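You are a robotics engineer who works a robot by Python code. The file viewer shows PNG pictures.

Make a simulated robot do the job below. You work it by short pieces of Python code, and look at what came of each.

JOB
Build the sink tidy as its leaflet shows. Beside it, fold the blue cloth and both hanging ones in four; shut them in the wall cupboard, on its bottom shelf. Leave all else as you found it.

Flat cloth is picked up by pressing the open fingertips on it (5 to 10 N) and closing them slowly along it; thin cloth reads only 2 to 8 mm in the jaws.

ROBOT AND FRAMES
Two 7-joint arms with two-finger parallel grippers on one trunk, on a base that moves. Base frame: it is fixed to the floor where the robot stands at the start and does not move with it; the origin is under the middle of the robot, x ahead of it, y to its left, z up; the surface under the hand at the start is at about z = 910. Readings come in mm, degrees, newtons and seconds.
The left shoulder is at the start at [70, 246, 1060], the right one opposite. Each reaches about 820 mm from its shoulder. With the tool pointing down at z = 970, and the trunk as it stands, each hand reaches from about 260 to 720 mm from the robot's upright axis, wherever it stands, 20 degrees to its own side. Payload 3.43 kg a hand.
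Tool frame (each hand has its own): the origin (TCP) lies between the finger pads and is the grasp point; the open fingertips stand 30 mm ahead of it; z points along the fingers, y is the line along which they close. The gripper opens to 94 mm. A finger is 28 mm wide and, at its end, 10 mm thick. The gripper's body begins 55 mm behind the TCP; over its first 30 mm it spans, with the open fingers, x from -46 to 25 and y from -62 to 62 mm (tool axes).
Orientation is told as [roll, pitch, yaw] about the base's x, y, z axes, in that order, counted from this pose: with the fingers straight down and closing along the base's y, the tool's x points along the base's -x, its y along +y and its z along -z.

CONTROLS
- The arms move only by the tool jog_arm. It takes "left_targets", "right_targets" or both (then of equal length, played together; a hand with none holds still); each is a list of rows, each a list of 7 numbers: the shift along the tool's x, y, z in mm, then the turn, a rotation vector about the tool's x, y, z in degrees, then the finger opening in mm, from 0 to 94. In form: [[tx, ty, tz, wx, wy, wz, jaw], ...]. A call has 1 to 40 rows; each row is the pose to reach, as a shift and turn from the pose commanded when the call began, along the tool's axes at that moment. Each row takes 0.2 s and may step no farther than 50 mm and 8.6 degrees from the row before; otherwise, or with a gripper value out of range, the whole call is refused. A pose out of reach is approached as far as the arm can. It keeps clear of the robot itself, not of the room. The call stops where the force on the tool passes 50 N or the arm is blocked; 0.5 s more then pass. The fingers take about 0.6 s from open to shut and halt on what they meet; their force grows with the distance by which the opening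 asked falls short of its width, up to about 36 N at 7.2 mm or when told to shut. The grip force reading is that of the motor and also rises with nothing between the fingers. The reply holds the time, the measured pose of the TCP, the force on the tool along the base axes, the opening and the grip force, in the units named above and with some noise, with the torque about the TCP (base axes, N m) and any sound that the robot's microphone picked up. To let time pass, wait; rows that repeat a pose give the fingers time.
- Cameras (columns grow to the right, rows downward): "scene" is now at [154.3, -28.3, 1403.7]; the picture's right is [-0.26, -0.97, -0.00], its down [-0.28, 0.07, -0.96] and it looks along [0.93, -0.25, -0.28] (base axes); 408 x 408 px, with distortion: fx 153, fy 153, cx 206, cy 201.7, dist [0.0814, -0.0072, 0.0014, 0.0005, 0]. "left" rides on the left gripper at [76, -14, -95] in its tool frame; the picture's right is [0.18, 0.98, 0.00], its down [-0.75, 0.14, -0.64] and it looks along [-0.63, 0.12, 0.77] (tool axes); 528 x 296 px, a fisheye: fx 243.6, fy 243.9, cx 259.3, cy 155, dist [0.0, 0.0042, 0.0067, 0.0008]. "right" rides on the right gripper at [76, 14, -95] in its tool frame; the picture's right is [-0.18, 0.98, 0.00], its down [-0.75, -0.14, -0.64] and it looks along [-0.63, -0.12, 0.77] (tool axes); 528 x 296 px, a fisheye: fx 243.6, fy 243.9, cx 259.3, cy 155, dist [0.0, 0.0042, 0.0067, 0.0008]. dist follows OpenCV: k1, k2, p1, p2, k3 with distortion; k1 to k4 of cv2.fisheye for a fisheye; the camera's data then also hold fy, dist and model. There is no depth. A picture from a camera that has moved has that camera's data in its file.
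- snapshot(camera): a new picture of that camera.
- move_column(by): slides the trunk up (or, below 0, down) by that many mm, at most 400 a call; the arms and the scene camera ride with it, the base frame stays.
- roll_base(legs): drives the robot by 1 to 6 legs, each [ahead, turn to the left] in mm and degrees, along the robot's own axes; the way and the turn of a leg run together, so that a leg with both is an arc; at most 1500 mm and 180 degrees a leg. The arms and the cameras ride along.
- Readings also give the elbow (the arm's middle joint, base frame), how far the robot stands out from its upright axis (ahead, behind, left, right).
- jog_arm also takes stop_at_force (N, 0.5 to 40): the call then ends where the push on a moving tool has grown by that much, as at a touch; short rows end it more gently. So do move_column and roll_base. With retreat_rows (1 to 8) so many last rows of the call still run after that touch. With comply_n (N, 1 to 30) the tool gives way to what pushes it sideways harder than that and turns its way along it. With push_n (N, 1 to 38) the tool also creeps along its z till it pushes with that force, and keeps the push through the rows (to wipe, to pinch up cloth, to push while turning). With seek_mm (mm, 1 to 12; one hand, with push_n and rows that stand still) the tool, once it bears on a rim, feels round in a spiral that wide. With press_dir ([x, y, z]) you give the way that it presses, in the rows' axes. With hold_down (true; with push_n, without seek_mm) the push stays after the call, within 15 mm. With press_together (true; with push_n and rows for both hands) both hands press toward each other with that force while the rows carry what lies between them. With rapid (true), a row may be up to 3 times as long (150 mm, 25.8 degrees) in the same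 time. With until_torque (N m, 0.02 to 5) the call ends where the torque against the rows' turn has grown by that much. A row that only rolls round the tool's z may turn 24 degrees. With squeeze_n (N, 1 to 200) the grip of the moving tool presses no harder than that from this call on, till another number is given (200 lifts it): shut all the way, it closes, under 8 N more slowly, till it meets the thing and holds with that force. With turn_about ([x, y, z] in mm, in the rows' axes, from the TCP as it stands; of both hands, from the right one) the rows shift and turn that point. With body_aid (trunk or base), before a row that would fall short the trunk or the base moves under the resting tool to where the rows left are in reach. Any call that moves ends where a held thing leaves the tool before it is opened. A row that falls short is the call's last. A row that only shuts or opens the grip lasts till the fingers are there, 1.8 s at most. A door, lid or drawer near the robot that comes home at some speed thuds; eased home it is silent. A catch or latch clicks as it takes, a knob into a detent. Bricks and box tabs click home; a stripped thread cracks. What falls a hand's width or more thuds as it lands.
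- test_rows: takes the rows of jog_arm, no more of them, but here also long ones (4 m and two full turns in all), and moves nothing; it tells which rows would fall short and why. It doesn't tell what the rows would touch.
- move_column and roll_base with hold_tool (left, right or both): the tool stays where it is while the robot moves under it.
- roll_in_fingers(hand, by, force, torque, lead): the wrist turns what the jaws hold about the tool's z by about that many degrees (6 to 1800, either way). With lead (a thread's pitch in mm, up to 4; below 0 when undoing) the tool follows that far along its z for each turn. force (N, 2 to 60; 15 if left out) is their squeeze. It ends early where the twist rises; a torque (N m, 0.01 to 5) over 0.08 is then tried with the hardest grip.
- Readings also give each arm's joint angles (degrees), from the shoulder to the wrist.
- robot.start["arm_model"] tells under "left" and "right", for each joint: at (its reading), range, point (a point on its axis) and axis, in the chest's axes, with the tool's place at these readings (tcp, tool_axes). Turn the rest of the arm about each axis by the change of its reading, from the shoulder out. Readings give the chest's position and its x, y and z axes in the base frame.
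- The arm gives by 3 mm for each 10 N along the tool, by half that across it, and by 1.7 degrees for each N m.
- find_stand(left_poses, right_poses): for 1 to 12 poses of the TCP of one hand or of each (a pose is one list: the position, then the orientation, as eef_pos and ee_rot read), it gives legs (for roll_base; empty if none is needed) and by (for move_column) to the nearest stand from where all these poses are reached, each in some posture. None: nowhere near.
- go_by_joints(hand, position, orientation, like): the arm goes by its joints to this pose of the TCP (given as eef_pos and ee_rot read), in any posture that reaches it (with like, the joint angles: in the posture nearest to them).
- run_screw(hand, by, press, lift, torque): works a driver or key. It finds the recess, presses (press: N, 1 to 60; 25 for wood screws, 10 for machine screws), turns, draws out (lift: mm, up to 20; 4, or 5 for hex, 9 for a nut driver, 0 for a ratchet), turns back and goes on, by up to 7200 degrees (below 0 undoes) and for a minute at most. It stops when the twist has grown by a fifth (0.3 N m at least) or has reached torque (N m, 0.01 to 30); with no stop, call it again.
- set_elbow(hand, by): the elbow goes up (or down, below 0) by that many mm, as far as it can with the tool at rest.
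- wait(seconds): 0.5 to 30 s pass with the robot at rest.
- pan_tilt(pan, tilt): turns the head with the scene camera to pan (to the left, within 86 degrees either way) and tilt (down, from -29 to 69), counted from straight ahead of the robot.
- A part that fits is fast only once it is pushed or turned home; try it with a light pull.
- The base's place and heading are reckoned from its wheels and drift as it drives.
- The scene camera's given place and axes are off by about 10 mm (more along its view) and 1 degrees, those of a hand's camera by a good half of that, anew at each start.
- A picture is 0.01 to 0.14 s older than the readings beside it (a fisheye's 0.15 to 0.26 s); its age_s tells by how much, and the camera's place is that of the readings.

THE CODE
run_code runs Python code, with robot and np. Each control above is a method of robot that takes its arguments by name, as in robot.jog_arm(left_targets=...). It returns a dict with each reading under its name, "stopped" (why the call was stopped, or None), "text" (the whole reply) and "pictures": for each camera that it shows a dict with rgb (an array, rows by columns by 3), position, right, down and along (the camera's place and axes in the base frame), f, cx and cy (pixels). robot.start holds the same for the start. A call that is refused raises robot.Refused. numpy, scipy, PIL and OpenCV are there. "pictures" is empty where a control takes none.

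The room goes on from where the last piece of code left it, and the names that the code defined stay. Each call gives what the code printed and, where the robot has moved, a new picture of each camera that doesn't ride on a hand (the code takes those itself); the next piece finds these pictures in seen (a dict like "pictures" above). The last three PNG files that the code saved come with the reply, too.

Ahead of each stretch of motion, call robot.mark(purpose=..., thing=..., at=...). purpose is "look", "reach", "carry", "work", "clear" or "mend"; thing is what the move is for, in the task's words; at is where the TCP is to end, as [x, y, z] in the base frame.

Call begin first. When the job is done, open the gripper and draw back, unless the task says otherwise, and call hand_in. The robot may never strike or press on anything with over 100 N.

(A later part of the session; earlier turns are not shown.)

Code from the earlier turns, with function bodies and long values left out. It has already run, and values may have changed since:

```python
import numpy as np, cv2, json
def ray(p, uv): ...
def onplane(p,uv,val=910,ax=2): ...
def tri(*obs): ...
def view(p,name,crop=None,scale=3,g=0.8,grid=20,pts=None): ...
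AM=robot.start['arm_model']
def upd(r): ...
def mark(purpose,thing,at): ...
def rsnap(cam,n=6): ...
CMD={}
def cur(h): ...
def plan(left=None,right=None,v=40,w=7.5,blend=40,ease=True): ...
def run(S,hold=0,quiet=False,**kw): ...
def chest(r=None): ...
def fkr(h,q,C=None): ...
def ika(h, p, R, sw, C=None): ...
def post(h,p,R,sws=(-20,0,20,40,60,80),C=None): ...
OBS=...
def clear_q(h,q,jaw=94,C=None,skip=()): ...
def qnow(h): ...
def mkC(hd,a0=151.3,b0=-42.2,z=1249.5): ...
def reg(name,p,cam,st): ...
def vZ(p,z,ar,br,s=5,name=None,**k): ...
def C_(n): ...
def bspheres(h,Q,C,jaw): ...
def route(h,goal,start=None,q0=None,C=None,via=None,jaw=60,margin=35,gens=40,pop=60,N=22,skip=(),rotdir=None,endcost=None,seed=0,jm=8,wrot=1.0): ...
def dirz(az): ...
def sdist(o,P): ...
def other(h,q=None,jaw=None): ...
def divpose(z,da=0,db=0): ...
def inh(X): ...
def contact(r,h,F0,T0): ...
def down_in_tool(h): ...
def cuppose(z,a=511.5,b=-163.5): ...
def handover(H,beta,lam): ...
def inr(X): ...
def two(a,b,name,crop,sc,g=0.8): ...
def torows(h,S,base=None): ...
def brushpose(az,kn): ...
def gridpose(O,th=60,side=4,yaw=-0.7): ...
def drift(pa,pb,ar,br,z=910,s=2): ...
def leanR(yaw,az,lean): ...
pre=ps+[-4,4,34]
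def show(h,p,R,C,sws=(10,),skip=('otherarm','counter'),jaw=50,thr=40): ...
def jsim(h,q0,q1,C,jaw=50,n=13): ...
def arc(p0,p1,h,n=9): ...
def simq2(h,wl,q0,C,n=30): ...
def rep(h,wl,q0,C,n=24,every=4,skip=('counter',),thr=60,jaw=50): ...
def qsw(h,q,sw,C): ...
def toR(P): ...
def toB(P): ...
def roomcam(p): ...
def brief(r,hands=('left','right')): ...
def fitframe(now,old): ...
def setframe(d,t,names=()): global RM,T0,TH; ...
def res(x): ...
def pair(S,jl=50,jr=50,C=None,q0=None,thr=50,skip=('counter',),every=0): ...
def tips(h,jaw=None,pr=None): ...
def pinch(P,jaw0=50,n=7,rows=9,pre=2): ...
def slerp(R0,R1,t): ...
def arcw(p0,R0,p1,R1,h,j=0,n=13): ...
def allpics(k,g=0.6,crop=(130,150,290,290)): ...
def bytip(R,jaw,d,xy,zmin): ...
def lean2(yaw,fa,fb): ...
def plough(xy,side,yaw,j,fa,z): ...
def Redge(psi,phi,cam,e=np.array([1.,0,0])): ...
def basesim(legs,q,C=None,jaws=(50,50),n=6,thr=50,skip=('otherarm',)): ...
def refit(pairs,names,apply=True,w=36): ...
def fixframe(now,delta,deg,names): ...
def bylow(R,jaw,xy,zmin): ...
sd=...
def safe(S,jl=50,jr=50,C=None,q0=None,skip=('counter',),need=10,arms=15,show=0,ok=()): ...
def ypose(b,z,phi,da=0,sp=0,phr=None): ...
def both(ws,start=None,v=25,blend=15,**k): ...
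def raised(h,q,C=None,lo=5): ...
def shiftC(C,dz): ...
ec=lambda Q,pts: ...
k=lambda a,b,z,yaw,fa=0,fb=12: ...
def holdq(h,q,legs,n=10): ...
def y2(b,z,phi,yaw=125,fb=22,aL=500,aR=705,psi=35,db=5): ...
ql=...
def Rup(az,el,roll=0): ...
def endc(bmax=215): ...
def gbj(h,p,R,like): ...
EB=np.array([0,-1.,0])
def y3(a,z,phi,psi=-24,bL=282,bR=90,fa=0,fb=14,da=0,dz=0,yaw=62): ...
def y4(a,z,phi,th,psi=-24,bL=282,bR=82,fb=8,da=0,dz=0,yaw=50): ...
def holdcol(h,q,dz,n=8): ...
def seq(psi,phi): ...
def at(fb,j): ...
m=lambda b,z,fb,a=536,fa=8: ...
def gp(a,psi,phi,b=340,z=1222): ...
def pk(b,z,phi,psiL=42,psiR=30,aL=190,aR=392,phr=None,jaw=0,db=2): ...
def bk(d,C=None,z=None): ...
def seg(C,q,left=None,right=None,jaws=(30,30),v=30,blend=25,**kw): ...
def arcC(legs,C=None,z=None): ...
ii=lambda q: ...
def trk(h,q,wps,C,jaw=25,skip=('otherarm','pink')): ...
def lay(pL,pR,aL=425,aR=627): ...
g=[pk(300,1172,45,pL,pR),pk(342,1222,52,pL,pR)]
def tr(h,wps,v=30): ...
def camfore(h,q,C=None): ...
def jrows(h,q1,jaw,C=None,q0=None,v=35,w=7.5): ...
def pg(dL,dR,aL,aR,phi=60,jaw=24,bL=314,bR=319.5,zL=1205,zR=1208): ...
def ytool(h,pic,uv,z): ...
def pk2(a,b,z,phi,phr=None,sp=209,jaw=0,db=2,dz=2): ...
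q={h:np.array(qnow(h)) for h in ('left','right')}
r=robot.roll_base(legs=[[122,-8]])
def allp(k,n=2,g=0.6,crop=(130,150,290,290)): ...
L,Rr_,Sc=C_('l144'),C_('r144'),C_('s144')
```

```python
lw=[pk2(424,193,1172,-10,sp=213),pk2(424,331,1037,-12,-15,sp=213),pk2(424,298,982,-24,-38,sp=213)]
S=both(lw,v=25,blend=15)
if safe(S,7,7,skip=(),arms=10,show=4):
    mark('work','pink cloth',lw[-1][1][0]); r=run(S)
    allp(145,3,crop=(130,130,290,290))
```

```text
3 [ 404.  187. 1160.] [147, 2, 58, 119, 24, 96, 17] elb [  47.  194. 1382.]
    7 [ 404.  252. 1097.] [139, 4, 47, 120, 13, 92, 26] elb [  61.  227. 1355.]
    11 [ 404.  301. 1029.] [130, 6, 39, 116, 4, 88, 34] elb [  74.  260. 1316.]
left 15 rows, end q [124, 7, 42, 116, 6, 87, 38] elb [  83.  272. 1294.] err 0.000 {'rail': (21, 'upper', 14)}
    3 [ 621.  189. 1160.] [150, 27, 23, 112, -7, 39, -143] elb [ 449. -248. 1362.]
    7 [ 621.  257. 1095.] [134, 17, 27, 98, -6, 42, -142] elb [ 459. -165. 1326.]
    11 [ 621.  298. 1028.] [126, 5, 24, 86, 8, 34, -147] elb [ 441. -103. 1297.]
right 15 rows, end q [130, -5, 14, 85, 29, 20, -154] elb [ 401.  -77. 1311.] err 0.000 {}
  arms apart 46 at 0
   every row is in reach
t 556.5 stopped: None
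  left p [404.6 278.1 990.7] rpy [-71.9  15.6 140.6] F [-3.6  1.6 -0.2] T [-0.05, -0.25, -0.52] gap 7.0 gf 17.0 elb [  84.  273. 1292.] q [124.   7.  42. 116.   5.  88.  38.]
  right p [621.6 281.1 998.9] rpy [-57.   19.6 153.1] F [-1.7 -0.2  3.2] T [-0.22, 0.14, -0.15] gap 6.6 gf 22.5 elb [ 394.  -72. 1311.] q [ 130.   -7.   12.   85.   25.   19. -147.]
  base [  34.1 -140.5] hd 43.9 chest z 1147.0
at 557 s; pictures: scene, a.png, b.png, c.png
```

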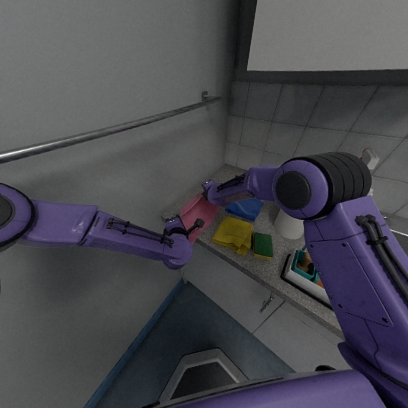

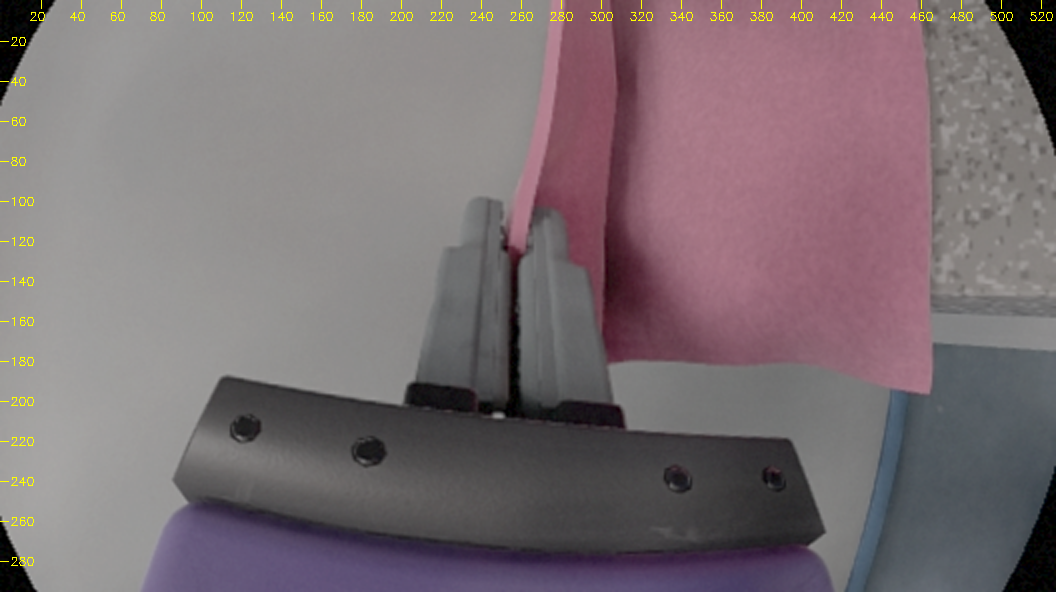

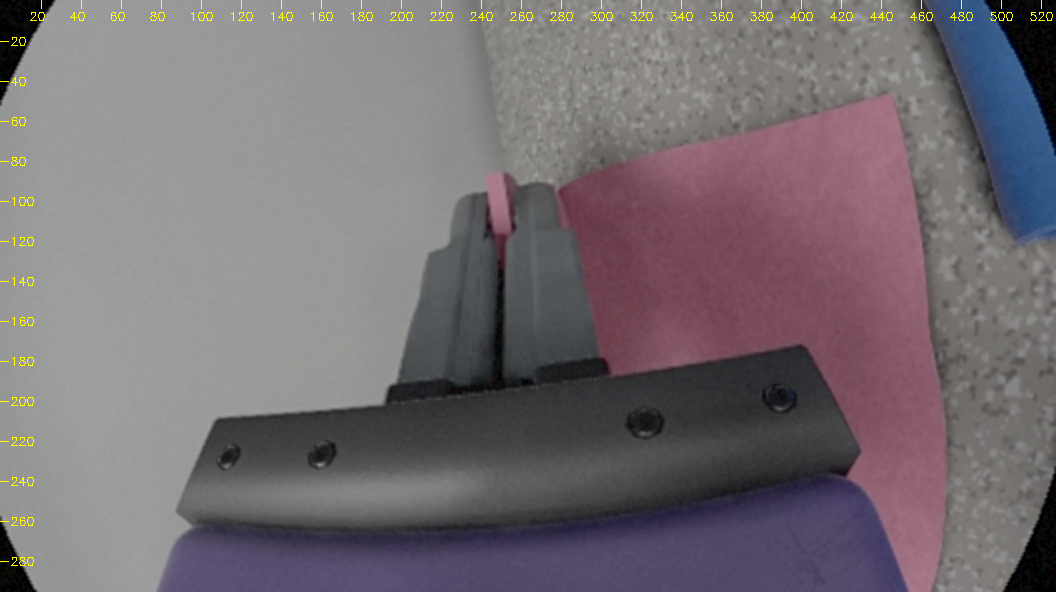

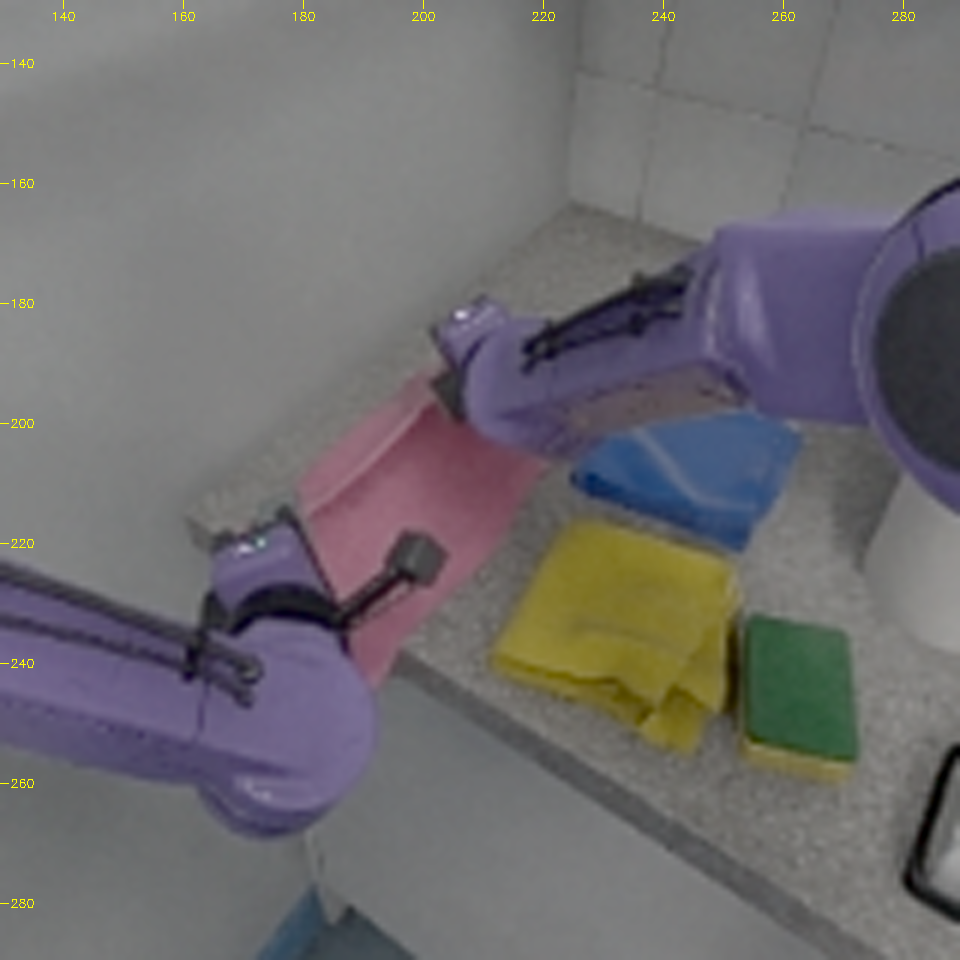

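```python
L,Rr_,Sc=C_('l145'),C_('r145'),C_('s145')
print('lower edge L',[np.round(onplane(L,uv,913)[0]).tolist() for uv in [(465,196),(465,150),(464,100),(463,50),(460,5),(400,181),(320,179)]],onplane(L,(465,196),903))
print('lower edge R',[np.round(onplane(Rr_,uv,913)[0]).tolist() for uv in [(446,47),(458,110),(466,180),(472,230),(467,290),(370,68),(300,85)]])
print('counter edge',[np.round(onplane(L,uv,910)[0]).tolist() for uv in [(470,147),(520,147)]])
print('blue',[np.round(onplane(Rr_,uv,920)[0]).tolist() for uv in [(462,5),(508,120)]])
# held corner of the right hand, in the tool's mid plane
def intool(h,pic,uv):
    p,R=cur(h); o=np.array(pic['position']); d=ray(pic,uv); d=np.array(d).reshape(-1)[-3:]
    return o,d
```

```text
lower edge L [[395.0, 195.0, 913.0], [419.0, 198.0, 913.0], [446.0, 198.0, 913.0], [476.0, 196.0, 913.0], [508.0, 192.0, 913.0], [399.0, 237.0, 913.0], [393.0, 306.0, 913.0]] [[395. 197. 903.]]
lower edge R [[659.0, 206.0, 913.0], [624.0, 206.0, 913.0], [585.0, 202.0, 913.0], [555.0, 196.0, 913.0], [512.0, 191.0, 913.0], [657.0, 261.0, 913.0], [660.0, 332.0, 913.0]]
counter edge [[421.0, 195.0, 910.0], [422.0, 167.0, 910.0]]
blue [[677.0, 190.0, 920.0], [618.0, 177.0, 920.0]]
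at 557 s; pictures: none, as the robot has not moved
```

```python
def pk3(bL,bR,z,phi,phr,jaw=0,aL=426,aR=637,dz=2):
    RL,RR=Redge(42,phi,1),Redge(33,phr,1)
    return (np.array([aL,bL,z])-30*RL[:,2],RL,jaw),(np.array([aR,bR,z+dz])-30*RR[:,2],RR,jaw)
lw=[pk3(258,265,962,-34,-46),pk3(226,235,947,-42,-52)]
S=both(lw,v=20,blend=15)
if safe(S,7,7,skip=(),arms=10,need=8):
    mark('work','pink cloth',lw[-1][1][0]); r=run(S)
    allp(146,3,crop=(130,130,290,290))
```

```text
left 6 rows, end q [118, 9, 52, 117, 13, 84, 42] elb [  89.  287. 1265.] err 0.000 {'counter': (26, 'finger', 5), 'rail': (19, 'upper', 1)}
right 6 rows, end q [136, -15, 4, 93, 34, 9, -149] elb [ 358.  -63. 1326.] err 0.000 {'counter': (29, 'finger', 5), 'blue': (21, 'finger', 5), 'yellow': (15, 'grip', 5)}
  arms apart 48 at 5
   every row is in reach
t 558.4 stopped: None
  left p [405.5 209.5 962.1] rpy [-56.   26.6 146.6] F [-2.4  2.  -0.7] T [-0.11, -0.29, -0.39] gap 7.0 gf 16.6 elb [  89.  286. 1266.] q [118.   9.  52. 117.  14.  84.  42.]
  right p [619.8 219.1 969.1] rpy [-42.6  25.5 158.2] F [-0.8 -0.3  1.8] T [-0.04, 0.07, -0.07] gap 6.6 gf 22.4 elb [ 353.  -60. 1326.] q [ 136.  -16.    3.   93.   34.    8. -147.]
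  base [  34.1 -140.5] hd 43.9 chest z 1147.0
at 559 s; pictures: scene, a.png, b.png, c.png
```

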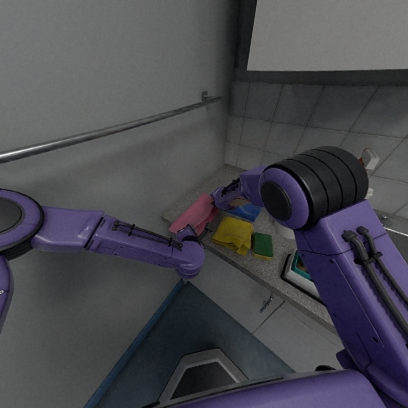

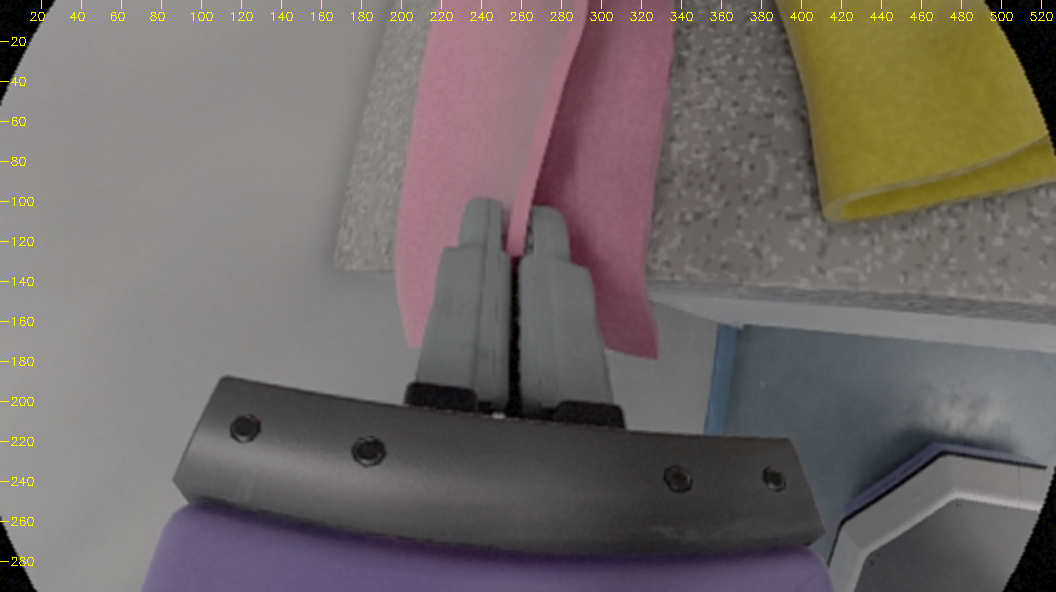

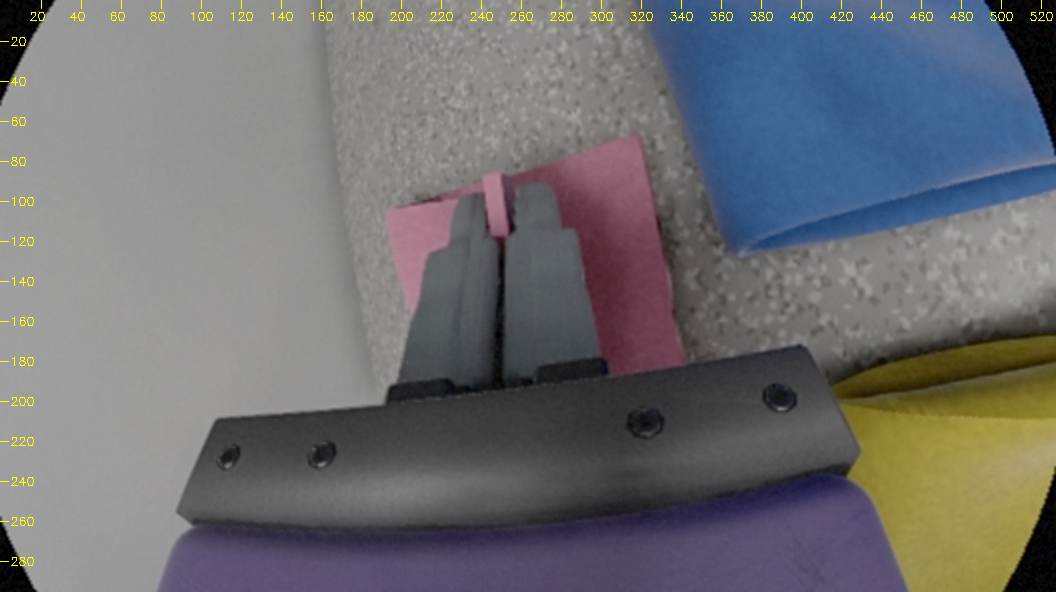

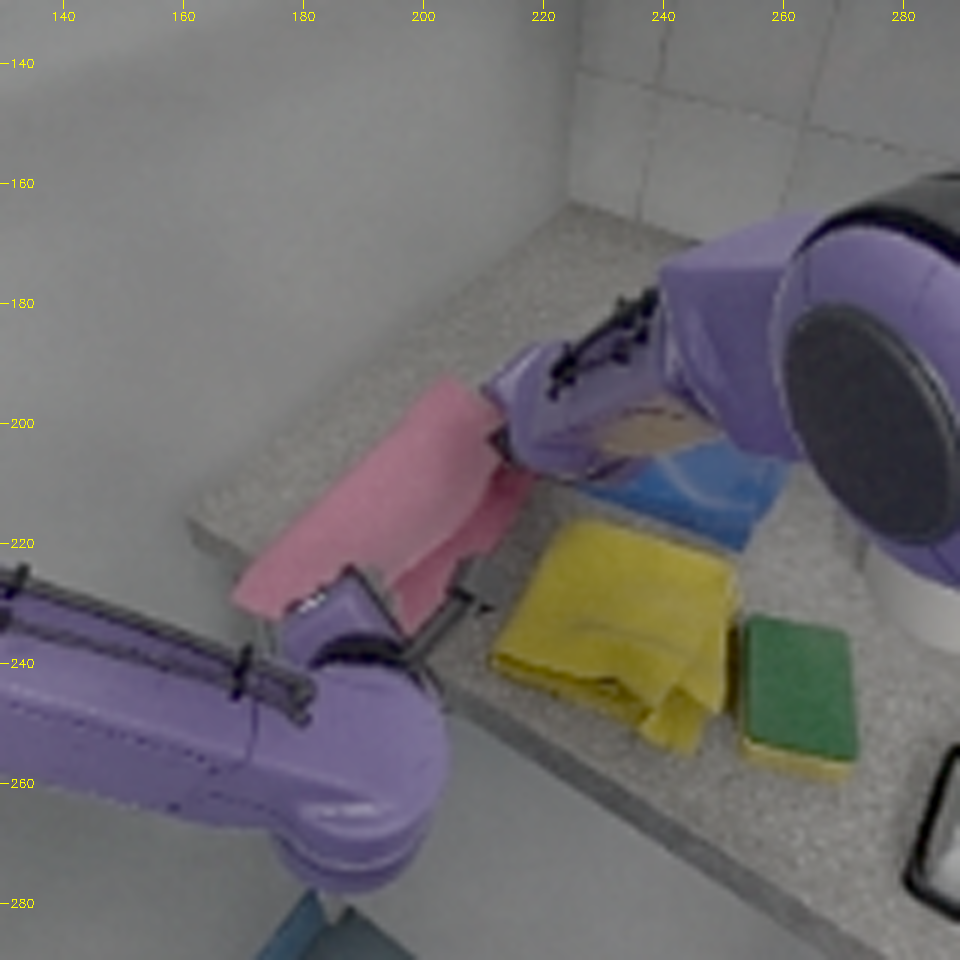

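```python
L,Rr_,Sc=C_('l146'),C_('r146'),C_('s146')
print('L',[np.round(onplane(L,uv,z)[0]).tolist() for uv,z in [((328,178),908),((322,135),913),((334,30),913),((203,173),915),((197,130),922),((215,5),922)]])
print('R',[np.round(onplane(Rr_,uv,z)[0]).tolist() for uv,z in [((319,67),913),((342,180),913),((192,104),918),((207,150),922)]])
print(EB)
OBS['counter']=('box',[422,-2000,0],[1050,420,908])
def fl(a,z,phi,psi,cam,b=258,jaw=0):
    R=Redge(psi,phi,cam,EB); return (np.array([a,b,z])-30*R[:,2],R,jaw)
def flip(psi,cam,pe=-130,b=258): return [fl(a,z,ph,psi,cam,b) for a,z,ph in [(432,955,-30),(485,1000,-62),(548,1008,-92),(603,985,pe+14),(636,948,pe)]]
C=chest()
for psi in (-35,-50):
  for cam in (1,-1):
    g0=fl(408,912,-12,psi,cam)
    for sw in (20,45):
      for x in ika('right',g0[0],g0[1],sw,C):
        if abs(x[2])>120: continue
        c=trk('right',x,flip(psi,cam),C,jaw=12,skip=('otherarm','counter'))
        print(psi,cam,sw,ii(x),'->',ii(c[0]),c[1])
```

```text
L [[396.0, 192.0, 908.0], [423.0, 197.0, 913.0], [501.0, 194.0, 913.0], [383.0, 313.0, 915.0], [423.0, 323.0, 922.0], [574.0, 339.0, 922.0]]
R [[659.0, 206.0, 913.0], [585.0, 201.0, 913.0], [663.0, 351.0, 918.0], [614.0, 332.0, 922.0]]
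[ 0. -1.  0.]
-35 1 45 [105, -12, 44, 101, -109, -116, 98] -> [84, 10, 88, 8, -4, -104, -6] err 0.116 mg (6, 4) eb -28 {'roll': (8, 'fore'), 'blue': (15, 'grip')}
-35 1 45 [105, -12, 44, 101, -7, 116, -160] -> [94, 57, 78, 78, 99, 45, -171] err 1.677 mg (1, 7) eb -31 {'roll': (-70, 'fore'), 'blue': (2, 'finger')}
-35 -1 45 [105, -12, 44, 101, -109, -116, -82] -> [72, 13, 147, 28, -61, -107, -172] err 0.597 mg (0, 3) eb -28 {'roll': (12, 'fore'), 'trail': (10, 'upper'), 'brush': (4, 'upper'), 'blue': (14, 'grip')}
-35 -1 45 [105, -12, 44, 101, -7, 116, 20] -> [85, 9, 96, 7, 103, 105, -72] err 0.104 mg (5, 4) eb -31 {'roll': (7, 'fore'), 'blue': (17, 'grip')}
-50 1 20 [119, -21, 31, 109, -122, -99, 110] -> [105, 15, 17, 45, -154, 74, 98] err 0.000 mg (4, 2) eb -21 {'yellow': (14, 'cam'), 'roll': (7, 'fore'), 'blue': (3, 'grip')}
-50 1 20 [119, -21, 31, 109, -2, 99, -131] -> [67, 57, 110, 80, 86, 42, -172] err 0.905 mg (0, 7) eb -23 {'yellow': (14, 'cam'), 'roll': (-68, 'fore'), 'trail': (-17, 'fore'), 'blue': (-19, 'finger')}
-50 1 45 [106, -4, 41, 109, -133, -108, 96] -> [106, 8, 0, 45, -138, 81, 92] err 0.000 mg (21, 2) eb -52 {'yellow': (14, 'cam'), 'roll': (20, 'fore'), 'blue': (3, 'grip')}
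-50 1 45 [106, -4, 41, 109, -22, 108, -153] -> [71, 59, 105, 82, 82, 38, -165] err 1.258 mg (7, 7) eb -57 {'yellow': (14, 'cam'), 'roll': (-69, 'fore'), 'blue': (-6, 'finger'), 'trail': (-7, 'fore')}
-50 -1 20 [119, -21, 31, 109, -122, -99, -70] -> [105, 15, 17, 45, -154, 74, -82] err 0.000 mg (4, 2) eb -21 {'roll': (7, 'fore'), 'blue': (-9, 'grip')}
-50 -1 20 [119, -21, 31, 109, -2, 99, 49] -> [86, 31, 79, 45, 140, 69, -57] err 0.000 mg (6, 2) eb -23 {'roll': (-22, 'fore'), 'blue': (-9, 'grip'), 'trail': (17, 'fore')}
-50 -1 45 [106, -4, 41, 109, -133, -108, -84] -> [106, 8, 0, 45, -138, 81, -88] err 0.000 mg (21, 2) eb -52 {'blue': (-9, 'grip'), 'roll': (20, 'fore')}
-50 -1 45 [106, -4, 41, 109, -22, 108, 27] -> [81, 31, 91, 45, 128, 71, -54] err 0.000 mg (23, 2) eb -57 {'roll': (-22, 'fore'), 'trail': (3, 'fore'), 'blue': (-9, 'grip'), 'brush': (18, 'upper')}
at 559 s; pictures: none, as the robot has not moved
```

```python
def flip(psi,cam,pe=-120,b=258): return [fl(a,z,ph,psi,cam,b) for a,z,ph in [(400,960,-30),(405,1010,-55),(450,1020,-80),(520,995,pe+14),(568,950,pe)]]
for psi in (-30,-42):
  for cam in (1,-1):
    g0=fl(408,912,-12,psi,cam)
    for sw in (35,50):
      for x in ika('right',g0[0],g0[1],sw,C):
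        if abs(x[2])>120: continue
        c=trk('right',x,flip(psi,cam),C,jaw=12,skip=('otherarm','counter'))
        print(psi,cam,sw,ii(x),'->',ii(c[0]),c[1])
```

```text
-30 1 35 [111, -20, 41, 97, -98, -112, 100] -> [88, 27, 89, 54, -29, -81, 3] err 0.000 mg (5, 2) eb -12 {'roll': (22, 'fore')}
-30 1 35 [111, -20, 41, 97, 9, 112, -153] -> [103, 61, 77, 87, 83, 57, -172] err 1.279 mg (0, 7) eb -13 {'roll': (-15, 'fore')}
-30 1 50 [102, -12, 48, 97, -104, -122, 97] -> [83, 27, 97, 54, -35, -84, 6] err 0.000 mg (13, 2) eb -24 {'roll': (22, 'fore')}
-30 1 50 [102, -12, 48, 97, -8, 122, -167] -> [103, 61, 78, 87, 83, 57, -172] err 1.276 mg (0, 7) eb -25 {'roll': (-15, 'fore')}
-30 -1 35 [111, -20, 41, 97, -98, -112, -80] -> [79, 26, 106, 54, -42, -88, -171] err 0.000 mg (1, 7) eb -12 {'roll': (24, 'fore'), 'trail': (14, 'upper'), 'brush': (15, 'upper')}
-30 -1 35 [111, -20, 41, 97, 9, 112, 27] -> [83, 27, 97, 54, 96, 84, -43] err 0.000 mg (6, 2) eb -13 {'roll': (22, 'fore')}
-30 -1 50 [102, -12, 48, 97, -104, -122, -83] -> [79, 26, 107, 54, -42, -89, -171] err 0.000 mg (1, 7) eb -24 {'roll': (24, 'fore'), 'trail': (14, 'upper'), 'brush': (15, 'upper')}
-30 -1 50 [102, -12, 48, 97, -8, 122, 13] -> [76, 25, 113, 54, 79, 92, -43] err 0.000 mg (14, 2) eb -25 {'trail': (6, 'upper'), 'brush': (3, 'upper')}
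-42 1 35 [112, -15, 39, 105, -115, -108, 102] -> [90, 37, 81, 68, -28, -58, -7] err 0.000 mg (10, 2) eb -26 {'roll': (2, 'fore')}
-42 1 35 [112, -15, 39, 105, -4, 108, -147] -> [117, 54, 51, 92, 103, 31, -171] err 1.038 mg (1, 7) eb -28 {'roll': (-25, 'fore')}
-42 1 50 [103, -5, 45, 105, -122, -115, 95] -> [86, 37, 88, 68, -33, -61, -4] err 0.000 mg (19, 2) eb -43 {'roll': (2, 'fore')}
-42 1 50 [103, -5, 45, 105, -18, 115, -161] -> [114, 53, 54, 91, 104, 33, -172] err 0.981 mg (0, 7) eb -46 {'roll': (-27, 'fore'), 'blue': (25, 'finger')}
-42 -1 35 [112, -15, 39, 105, -115, -108, -78] -> [67, 33, 120, 68, -55, -76, -171] err 0.000 mg (0, 7) eb -26 {'roll': (10, 'fore'), 'trail': (-27, 'fore'), 'brush': (-20, 'upper'), 'tidy': (9, 'upper'), 'blue': (15, 'grip')}
-42 -1 35 [112, -15, 39, 105, -4, 108, 33] -> [82, 37, 94, 68, 108, 63, -35] err 0.000 mg (12, 2) eb -28 {'roll': (2, 'fore'), 'trail': (13, 'fore'), 'blue': (15, 'grip')}
-42 -1 50 [103, -5, 45, 105, -122, -115, -85] -> [68, 34, 118, 68, -54, -75, -172] err 0.000 mg (0, 7) eb -43 {'roll': (9, 'fore'), 'trail': (-25, 'fore'), 'tidy': (12, 'upper'), 'brush': (-17, 'upper'), 'blue': (15, 'grip')}
-42 -1 50 [103, -5, 45, 105, -18, 115, 19] -> [73, 36, 108, 68, 94, 70, -34] err 0.000 mg (21, 2) eb -46 {'trail': (-10, 'fore'), 'roll': (5, 'fore'), 'brush': (4, 'upper'), 'blue': (15, 'grip')}
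at 559 s; pictures: none, as the robot has not moved
```

```python
def flip(psi,cam,pe=-108,b=258,ae=548): return [fl(a,z,ph,psi,cam,b) for a,z,ph in [(395,962,-30),(390,1015,-55),(432,1020,-78),(500,995,pe+12),(ae,950,pe)]]
for psi in (-22,-30,-38):
  for pe in (-100,-112):
    g0=fl(408,912,-14,psi,-1)
    for sw in (30,38):
      for x in ika('right',g0[0],g0[1],sw,C):
        if abs(x[2])>120 or x[5]<0: continue
        c=trk('right',x,flip(psi,-1,pe),C,jaw=12,skip=('otherarm','counter'))
        print(psi,pe,sw,ii(x),'->',ii(c[0]),np.round(fkr('right',c[0],C)[2][3]),c[1],{k_:round(v[0]) for k_,v in clear_q('right',c[0],12,C,('counter',)).items() if v[0]<70})
```

```text
-22 -100 38 [109, -21, 44, 91, 15, 115, 21] -> [88, 27, 94, 68, 75, 85, -30] [ 522. -154. 1139.] err 0.000 mg (5, 2) eb -8  {'roll': 47, 'trail': 45, 'brush': 51, 'blue': 65}
-22 -112 38 [109, -21, 44, 91, 15, 115, 21] -> [85, 24, 97, 57, 83, 90, -39] [ 516. -142. 1129.] err 0.000 mg (5, 2) eb -8  {'roll': 42, 'trail': 38, 'brush': 41, 'blue': 50, 'yellow': 59}
-30 -100 30 [114, -23, 39, 98, 16, 106, 33] -> [92, 33, 86, 76, 86, 68, -23] [ 533. -184. 1153.] err 0.000 mg (4, 2) eb -13  {'roll': 36, 'trail': 55, 'brush': 66, 'blue': 55, 'yellow': 58}
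-30 -100 38 [110, -18, 43, 98, 8, 112, 26] -> [86, 33, 94, 76, 78, 73, -24] [ 532. -184. 1132.] err 0.000 mg (8, 2) eb -18  {'roll': 36, 'trail': 36, 'brush': 45, 'blue': 55, 'yellow': 58}
-30 -112 30 [114, -23, 39, 98, 16, 106, 33] -> [88, 31, 90, 67, 95, 74, -32] [ 530. -175. 1137.] err 0.000 mg (4, 2) eb -12  {'roll': 27, 'trail': 41, 'brush': 49, 'blue': 41, 'yellow': 46}
-30 -112 38 [110, -18, 43, 98, 8, 112, 26] -> [83, 31, 98, 67, 87, 78, -32] [ 529. -175. 1120.] err 0.000 mg (8, 2) eb -17 {'trail': (25, 'upper')} {'roll': 28, 'tidy': 69, 'trail': 25, 'brush': 32, 'blue': 41, 'yellow': 46}
-38 -100 30 [115, -19, 38, 103, 7, 104, 37] -> [92, 38, 84, 83, 89, 55, -18] [ 539. -210. 1150.] err 0.000 mg (7, 2) eb -21  {'roll': 31, 'trail': 50, 'brush': 63, 'blue': 44, 'yellow': 45}
-38 -100 38 [111, -14, 41, 103, -1, 109, 30] -> [86, 39, 91, 83, 83, 60, -18] [ 539. -211. 1131.] err 0.000 mg (12, 2) eb -28  {'roll': 31, 'trail': 32, 'brush': 46, 'blue': 44, 'yellow': 45}
-38 -112 30 [115, -19, 38, 103, 7, 104, 37] -> [87, 37, 89, 75, 101, 61, -27] [ 537. -204. 1133.] err 0.000 mg (7, 2) eb -21 {'roll': (18, 'fore')} {'roll': 18, 'trail': 34, 'brush': 48, 'blue': 30, 'yellow': 32}
-38 -112 38 [111, -14, 41, 103, -1, 109, 30] -> [82, 37, 96, 75, 93, 65, -27] [ 536. -204. 1116.] err 0.000 mg (12, 2) eb -28 {'roll': (19, 'fore'), 'trail': (19, 'upper')} {'roll': 19, 'tidy': 65, 'trail': 19, 'brush': 33, 'blue': 30, 'yellow': 32}
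at 559 s; pictures: none, as the robot has not moved
```

```python
C=chest(); C3=mkC(40,100,-80,1240)
g0=fl(408,912,-14,-30,-1)
qs=[x for x in ika('right',g0[0],g0[1],35,C) if abs(x[2])<120 and x[5]>0][0]; print(ii(qs))
XR,rR,_,_=bspheres('right',qs[None],C,40)
pre=fl(345,925,-14,-30,-1,b=222); qp=[x for x in ika('right',pre[0],pre[1],38,C) if abs(x[2])<120 and x[5]>0][0]; XP,rP,_,_=bspheres('right',qp[None],C,40)
XO=np.r_[XR[0],XP[0]]; rO=np.r_[rR,rP]
ql=np.array(qnow('left')); lim=np.array(AM['left']['range'])
def parkcost(Q,ret=False):
    X,r,_,pts=bspheres('left',Q,C,30); c=np.zeros(len(Q))
    d=(np.linalg.norm(X[:,:,None]-XO[None,None],axis=3)-r[None,:,None]-rO[None,None]).min((1,2)); c+=np.maximum(70-d,0)**2/20
    X3,_,_,_=bspheres('left',Q,C3,30); out=[d]
    for XX in (X,X3):
        for k_ in ('leftwall','rail','counter'):
            dd=(sdist(OBS[k_],XX.reshape(-1,3)).reshape(len(Q),-1)-r).min(1); c+=np.maximum(55-dd,0)**2/20; out.append(dd)
    body=(np.linalg.norm(X[...,:2]-C[0][:2],axis=2)-r).min(1); c+=np.maximum(170-body,0)**2/20; out.append(body)
    c+=np.maximum((X[...,2]+r).max(1)-1290,0)**2/20
    c+=(np.maximum(12-np.minimum(Q-lim[:,0],lim[:,1]-Q),0)**2).sum(1)
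    c+=(((Q-ql)*np.array([1,1,1,1,.6,.6,.6]))**2).sum(1)/100
    return (c,out) if ret else c
g=np.random.default_rng(0); mu=ql.copy(); sd=np.full(7,35.)
for it in range(40):
    Q=mu+sd*g.standard_normal((400,7)); c=parkcost(Q); E=Q[np.argsort(c)[:40]]; mu=E.mean(0); sd=0.7*sd+0.3*E.std(0)*1.2
qpark=mu; print(ii(ql),ii(qpark),parkcost(qpark[None],True))
jsim('left',ql,qpark,C,30)
```

```text
[112, -20, 41, 98, 11, 110, 29]
Traceback (most recent call last):
  File "code331", line 5, in <module>
    pre=fl(345,925,-14,-30,-1,b=222); qp=[x for x in ika('right',pre[0],pre[1],38,C) if abs(x[2])<120 and x[5]>0][0]; XP,rP,_,_=bspheres('right',qp[None],C,40)
                                         ~~~~~~~~~~~~~~~~~~~~~~~~~~~~~~~~~~~~~~~~~~~~~~~~~~~~~~~~~~~~~~~~~~~~~~~~^^^
IndexError: list index out of range
at 559 s; pictures: none, as the robot has not moved
```

```python
for psi in (-30,-36):
    pre=fl(372,918,-16,psi,-1,b=240); print(psi); post('right',pre[0],pre[1],sws=(35,42,50,58))
pre=fl(372,918,-16,-33,-1,b=240); qp=[x for x in ika('right',pre[0],pre[1],45,C) if abs(x[2])<120 and x[5]>0][0]; XP,rP,_,_=bspheres('right',qp[None],C,40)
XO=np.r_[XR[0],XP[0]]; rO=np.r_[rR,rP]
ql=np.array(qnow('left')); lim=np.array(AM['left']['range'])
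def parkcost(Q,ret=False):
    X,r,_,pts=bspheres('left',Q,C,30); c=np.zeros(len(Q))
    d=(np.linalg.norm(X[:,:,None]-XO[None,None],axis=3)-r[None,:,None]-rO[None,None]).min((1,2)); c+=np.maximum(70-d,0)**2/20
    X3,_,_,_=bspheres('left',Q,C3,30); out=[d]
    for XX in (X,X3):
        for k_ in ('leftwall','rail','counter'):
            dd=(sdist(OBS[k_],XX.reshape(-1,3)).reshape(len(Q),-1)-r).min(1); c+=np.maximum(55-dd,0)**2/20; out.append(dd)
    body=(np.linalg.norm(X[...,:2]-C[0][:2],axis=2)-r).min(1); c+=np.maximum(170-body,0)**2/20; out.append(body)
    c+=np.maximum((X[...,2]+r).max(1)-1290,0)**2/20
    c+=(np.maximum(12-np.minimum(Q-lim[:,0],lim[:,1]-Q),0)**2).sum(1)
    c+=(((Q-ql)*np.array([1,1,1,1,.6,.6,.6]))**2).sum(1)/100
    return (c,out) if ret else c
g=np.random.default_rng(0); mu=ql.copy(); sd=np.full(7,35.)
for it in range(40):
    Q=mu+sd*g.standard_normal((400,7)); c=parkcost(Q); E=Q[np.argsort(c)[:40]]; mu=E.mean(0); sd=0.7*sd+0.3*E.std(0)*1.2
qpark=mu; print(ii(ql),ii(qpark),parkcost(qpark[None],True))
jsim('left',ql,qpark,C,30)
```

```text
-30
  sw 35 elb [ 340.   -5. 1238.] [115, -22, 45, 102, -92, -113, -76] | [115, -22, 45, 102, 15, 113, 30]
  sw 42 elb [ 362.   -8. 1223.] [111, -18, 47, 102, -94, -118, -76] | [111, -18, 47, 102, 6, 118, 24]
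  sw 50 elb [ 385.  -13. 1202.] [105, -14, 50, 102, -96, -125, -77] | [105, -14, 50, 102, -3, 125, 16]
  sw 58 elb [ 405.  -20. 1179.] [100, -10, 54, 102, -99, -130, -78] | [100, -10, 54, 102, -13, 130, 7]
-36
  sw 35 elb [ 351.  -10. 1242.] [115, -20, 44, 107, -100, -111, -75] | [115, -20, 44, 107, 8, 111, 33]
  sw 42 elb [ 374.  -14. 1226.] [111, -16, 46, 107, -102, -116, -76] | [111, -16, 46, 107, 1, 116, 27]
  sw 50 elb [ 398.  -21. 1205.] [106, -11, 49, 107, -105, -121, -78] | [106, -11, 49, 107, -8, 121, 19]
  sw 58 elb [ 418.  -29. 1182.] [101, -7, 53, 107, -108, -126, -80] | [101, -7, 53, 107, -17, 126, 11]
[118, 9, 52, 117, 14, 84, 42] [57, 2, 6, 109, 14, 83, 42] (array([61.8]), [array([67.4]), array([104.2]), array([280.]), array([297.]), array([49.5]), array([148.8]), array([239.1]), array([168.3])])
    [405. 209. 962.] z [0.67, 0.55, -0.5] elb [  89.  287. 1265.]
    [351. 222. 851.] z [0.51, 0.56, -0.65] elb [ 104.  296. 1214.]
    [275. 220. 754.] z [0.34, 0.55, -0.76] elb [ 111.  300. 1161.]
    [183. 208. 676.] z [0.17, 0.53, -0.83] elb [ 112.  296. 1107.]
    [ 81. 189. 620.] z [0.0, 0.51, -0.86] elb [ 105.  286. 1056.]
    [-26. 168. 588.] z [-0.15, 0.5, -0.85] elb [  91.  270. 1007.]
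    [-132.  147.  579.] z [-0.27, 0.49, -0.83] elb [ 71. 249. 964.]
  clear: {'leftwall': (53, 'upper', 4), 'counter': (12, 'finger', 1), 'rail': (23, 'upper', 0), 'yellow': (37, 'finger', 0)}
at 559 s; pictures: none, as the robot has not moved
```

```python
pl,Rl=cur('left'); pr,Rr0=cur('right')
wl=[(pl+[0,-4,0],Rl,26),(pl+[0,-4,0]-8*Rl[:,2],Rl,30),(pl-52*Rl[:,2]+[0,-8,4],Rl,30)]
wr=[(pr+[0,-1,0],Rr0,26),(pr+[0,-1,0]-8*Rr0[:,2],Rr0,30),(pr-52*Rr0[:,2]+[0,-4,6],Rr0,30)]
S=plan(left=wl,right=wr,v=18,blend=5)
if safe(S,30,30,skip=(),arms=10,need=5):
    mark('clear','pink cloth',wr[-1][0]); r=run(S)
    allp(147,4,crop=(130,150,290,290))
```

```text
left 6 rows, end q [124, 8, 57, 126, 17, 91, 42] elb [  80.  275. 1294.] err 0.000 {'counter': (21, 'finger', 0), 'rail': (19, 'upper', 4), 'yellow': (33, 'finger', 1)}
right 6 rows, end q [148, -15, 6, 105, 33, 8, -146] elb [ 326.  -90. 1367.] err 0.000 {'counter': (26, 'finger', 0), 'blue': (8, 'finger', 1), 'yellow': (16, 'grip', 0)}
  arms apart 47 at 0
   every row is in reach
t 560.9 stopped: None
  left p [370.7 173.1 991.7] rpy [-55.9  26.6 146.3] F [-2.5  1.1 -1. ] T [-0.04, -0.3, -0.32] gap 30.0 gf 0.0 elb [  79.  276. 1294.] q [124.   9.  57. 126.  17.  91.  42.]
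  right p [ 591.8  188.5 1009.6] rpy [-42.6  25.5 158.1] F [-0.9  0.5  1. ] T [-0.08, -0.01, -0.16] gap 29.5 gf 0.1 elb [ 325.  -90. 1367.] q [ 148.  -15.    6.  105.   32.    8. -145.]
  base [  34.1 -140.5] hd 43.9 chest z 1147.0
at 561 s; pictures: scene, a.png, b.png, c.png
```

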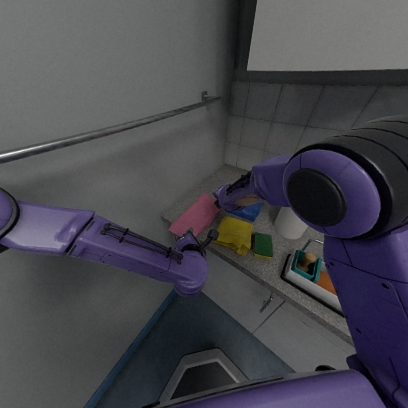

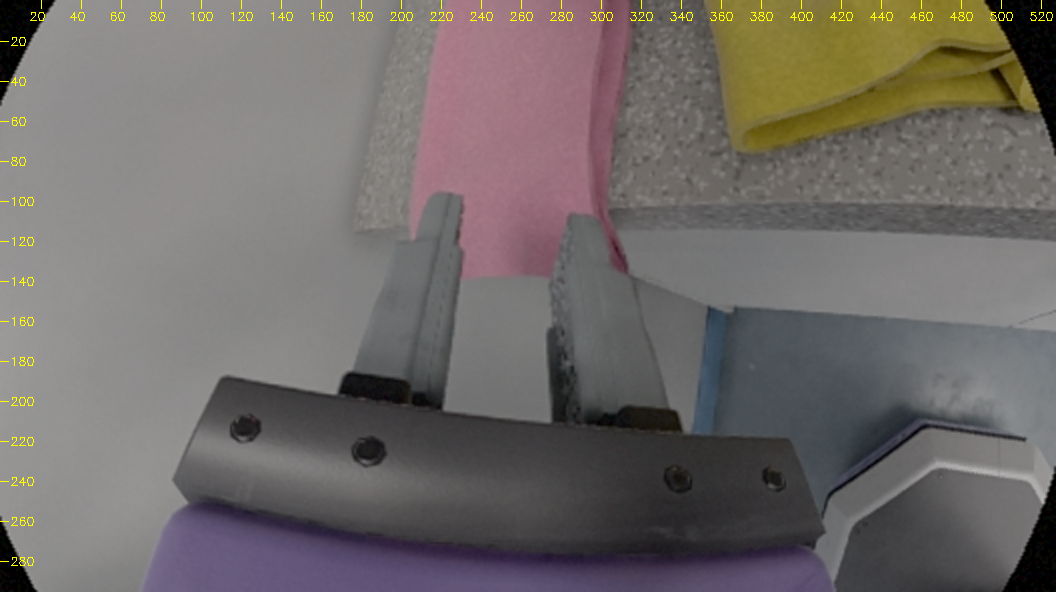

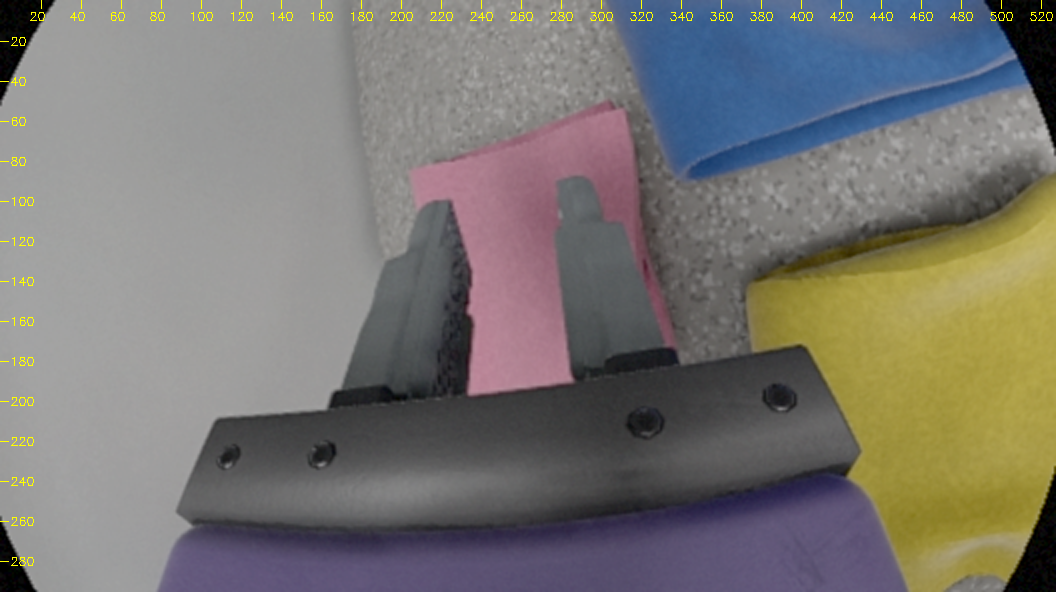

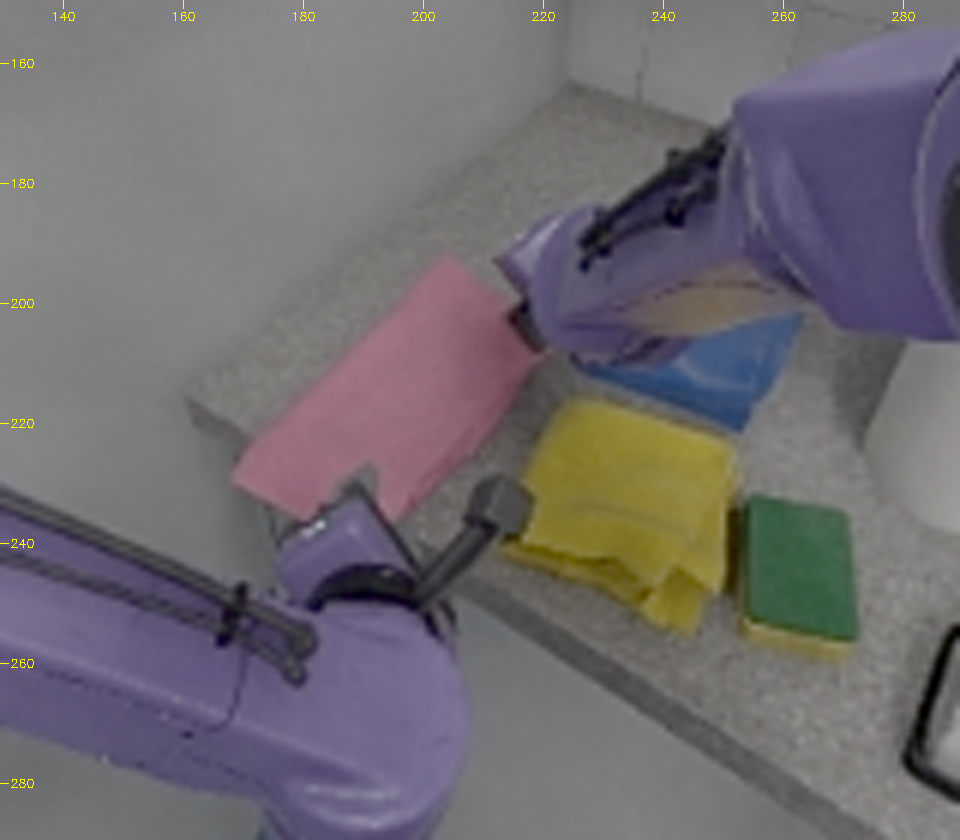

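```python
L,Rr_,Sc=C_('l147'),C_('r147'),C_('s147')
print(tri((L,(314,136)),(C_('l146'),(328,178))))
for z in (905,912,918): print(z,[np.round(onplane(L,uv,z)[0]).tolist() for uv in [(232,138),(278,138),(314,136),(309,133)]],np.round(onplane(Sc,(168.5,230),z)[0]))
print('far',[np.round(onplane(Rr_,uv,z)[0]).tolist() for uv,z in [((305,50),913),((312,55),918),((205,84),918)]])
OBS['pink']=('box',[388,195,900],[665,345,930])
ql=np.array(qnow('left')); qp_=np.array([66,3,13,112,15,84,42.])
other('right'); jsim('left',ql,qp_,C,30)
pre=fl(368,920,-16,-33,-1,b=238); qp=[x for x in ika('right',pre[0],pre[1],42,C) if abs(x[2])<120 and x[5]>0][0]; print(ii(qp))
other('left',qp_); jsim('right',qnow('right'),qp,C,40); OBS.pop('otherarm')
```

```text
(array([396.2, 201.1, 883. ]), [[-1.8, 0.6], [2.3, -0.8]])
905 [[388.0, 287.0, 905.0], [390.0, 224.0, 905.0], [393.0, 187.0, 905.0], [396.0, 192.0, 905.0]] [383. 327. 905.]
912 [[388.0, 279.0, 912.0], [389.0, 219.0, 912.0], [392.0, 183.0, 912.0], [395.0, 188.0, 912.0]] [380. 322. 912.]
918 [[387.0, 272.0, 918.0], [388.0, 215.0, 918.0], [391.0, 180.0, 918.0], [393.0, 185.0, 918.0]] [378. 318. 918.]
far [[659.0, 206.0, 913.0], [651.0, 197.0, 918.0], [664.0, 349.0, 918.0]]
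    [371. 173. 992.] z [0.67, 0.55, -0.5] elb [  79.  276. 1293.]
    [337. 192. 898.] z [0.53, 0.56, -0.64] elb [  97.  290. 1247.]
    [285. 200. 810.] z [0.38, 0.55, -0.74] elb [ 108.  297. 1197.]
    [217. 199. 732.] z [0.23, 0.54, -0.81] elb [ 113.  299. 1147.]
    [136. 189. 668.] z [0.08, 0.52, -0.85] elb [ 111.  295. 1096.]
    [ 46. 175. 622.] z [-0.06, 0.5, -0.86] elb [ 102.  285. 1048.]
    [-47. 158. 593.] z [-0.19, 0.49, -0.85] elb [  88.  269. 1003.]
  clear: {'leftwall': (54, 'upper', 5), 'counter': (40, 'finger', 1), 'rail': (18, 'upper', 0), 'yellow': (50, 'finger', 0), 'pink': (13, 'finger', 1), 'otherarm': (57, 'cam', 0)}
[111, -17, 47, 105, 4, 118, 25]
    [ 591.  189. 1010.] z [0.55, 0.51, -0.66] elb [ 324.  -90. 1367.]
    [556. 222. 980.] z [0.58, 0.59, -0.57] elb [ 336.  -72. 1346.]
    [514. 246. 957.] z [0.61, 0.65, -0.46] elb [ 345.  -55. 1324.]
    [468. 258. 943.] z [0.63, 0.68, -0.36] elb [ 353.  -41. 1301.]
    [423. 258. 935.] z [0.68, 0.68, -0.28] elb [ 359.  -29. 1277.]
    [382. 245. 930.] z [0.74, 0.64, -0.23] elb [ 364.  -19. 1252.]
    [344. 222. 927.] z [0.81, 0.54, -0.23] elb [ 366.  -11. 1227.]
  clear: {'counter': (-9, 'finger', 9), 'blue': (27, 'finger', 1), 'yellow': (-19, 'cam', 5), 'pink': (-19, 'finger', 9), 'otherarm': (53, 'cam', 12)}
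at 561 s; pictures: none, as the robot has not moved
```

```python
pre=fl(366,913,-9,-33,-1,b=236,jaw=50)
other('left',qp_)
W=route('right',pre,via=(430,215,1030),jaw=50,margin=30,gens=45)
OBS.pop('otherarm')
S=plan(right=W,v=35,blend=10)
n=len(S['right']); sl=jrows('left',qp_,30,v=42); print(n,len(sl))
if len(sl)<n: sl=sl+[sl[-1]]*(n-len(sl))
else: S['right']=[S['right'][0]]*(len(sl)-n)+S['right']
S['left']=sl
ok=safe(S,30,50,skip=(),show=4)
```

```text
route cost 9.4
24 15
    3 [ 579.  196. 1014.] [147, -9, 7, 100, 23, -10, -154] elb [ 349. -108. 1371.]
    7 [ 539.  195. 1016.] [148, -6, 12, 98, 15, -26, -165] elb [ 354. -119. 1377.]
    11 [ 430.  204. 1013.] [156, -18, 28, 103, -23, -35, -130] elb [ 278. -100. 1385.]
    15 [361. 219. 993.] [151, -23, 43, 103, -56, -56, -103] elb [ 268.  -73. 1364.]
    19 [339. 222. 953.] [130, -23, 49, 105, -83, -93, -82] elb [ 314.  -25. 1297.]
    23 [341. 220. 917.] [109, -23, 43, 102, -94, -124, -72] elb [ 346.    1. 1213.]
right 24 rows, end q [109, -23, 43, 102, -94, -124, -72] elb [ 346.    1. 1213.] err 0.000 {'blue': (37, 'finger', 0), 'yellow': (42, 'finger', 0), 'pink': (15, 'finger', 23)}
    3 [306. 199. 842.] [109, 6, 44, 122, 17, 88, 43] elb [ 107.  291. 1220.]
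    7 [202. 197. 718.] [94, 4, 32, 119, 17, 86, 44] elb [ 118.  294. 1142.]
    11 [ 65. 178. 630.] [78, 3, 21, 115, 16, 84, 44] elb [ 110.  283. 1060.]
    15 [-47. 158. 593.] [66, 2, 13, 112, 15, 84, 43] elb [  91.  267. 1003.]
    19 [-47. 158. 593.] [66, 2, 13, 112, 15, 84, 43] elb [  91.  267. 1003.]
    23 [-47. 158. 593.] [66, 2, 13, 112, 15, 84, 43] elb [  91.  267. 1003.]
left 24 rows, end q [66, 2, 13, 112, 15, 84, 43] elb [  91.  267. 1003.] err 0.000 {'counter': (40, 'finger', 0), 'rail': (20, 'upper', 0), 'pink': (13, 'finger', 0)}
  arms apart 46 at 21
   every row is in reach
at 561 s; pictures: scene
```

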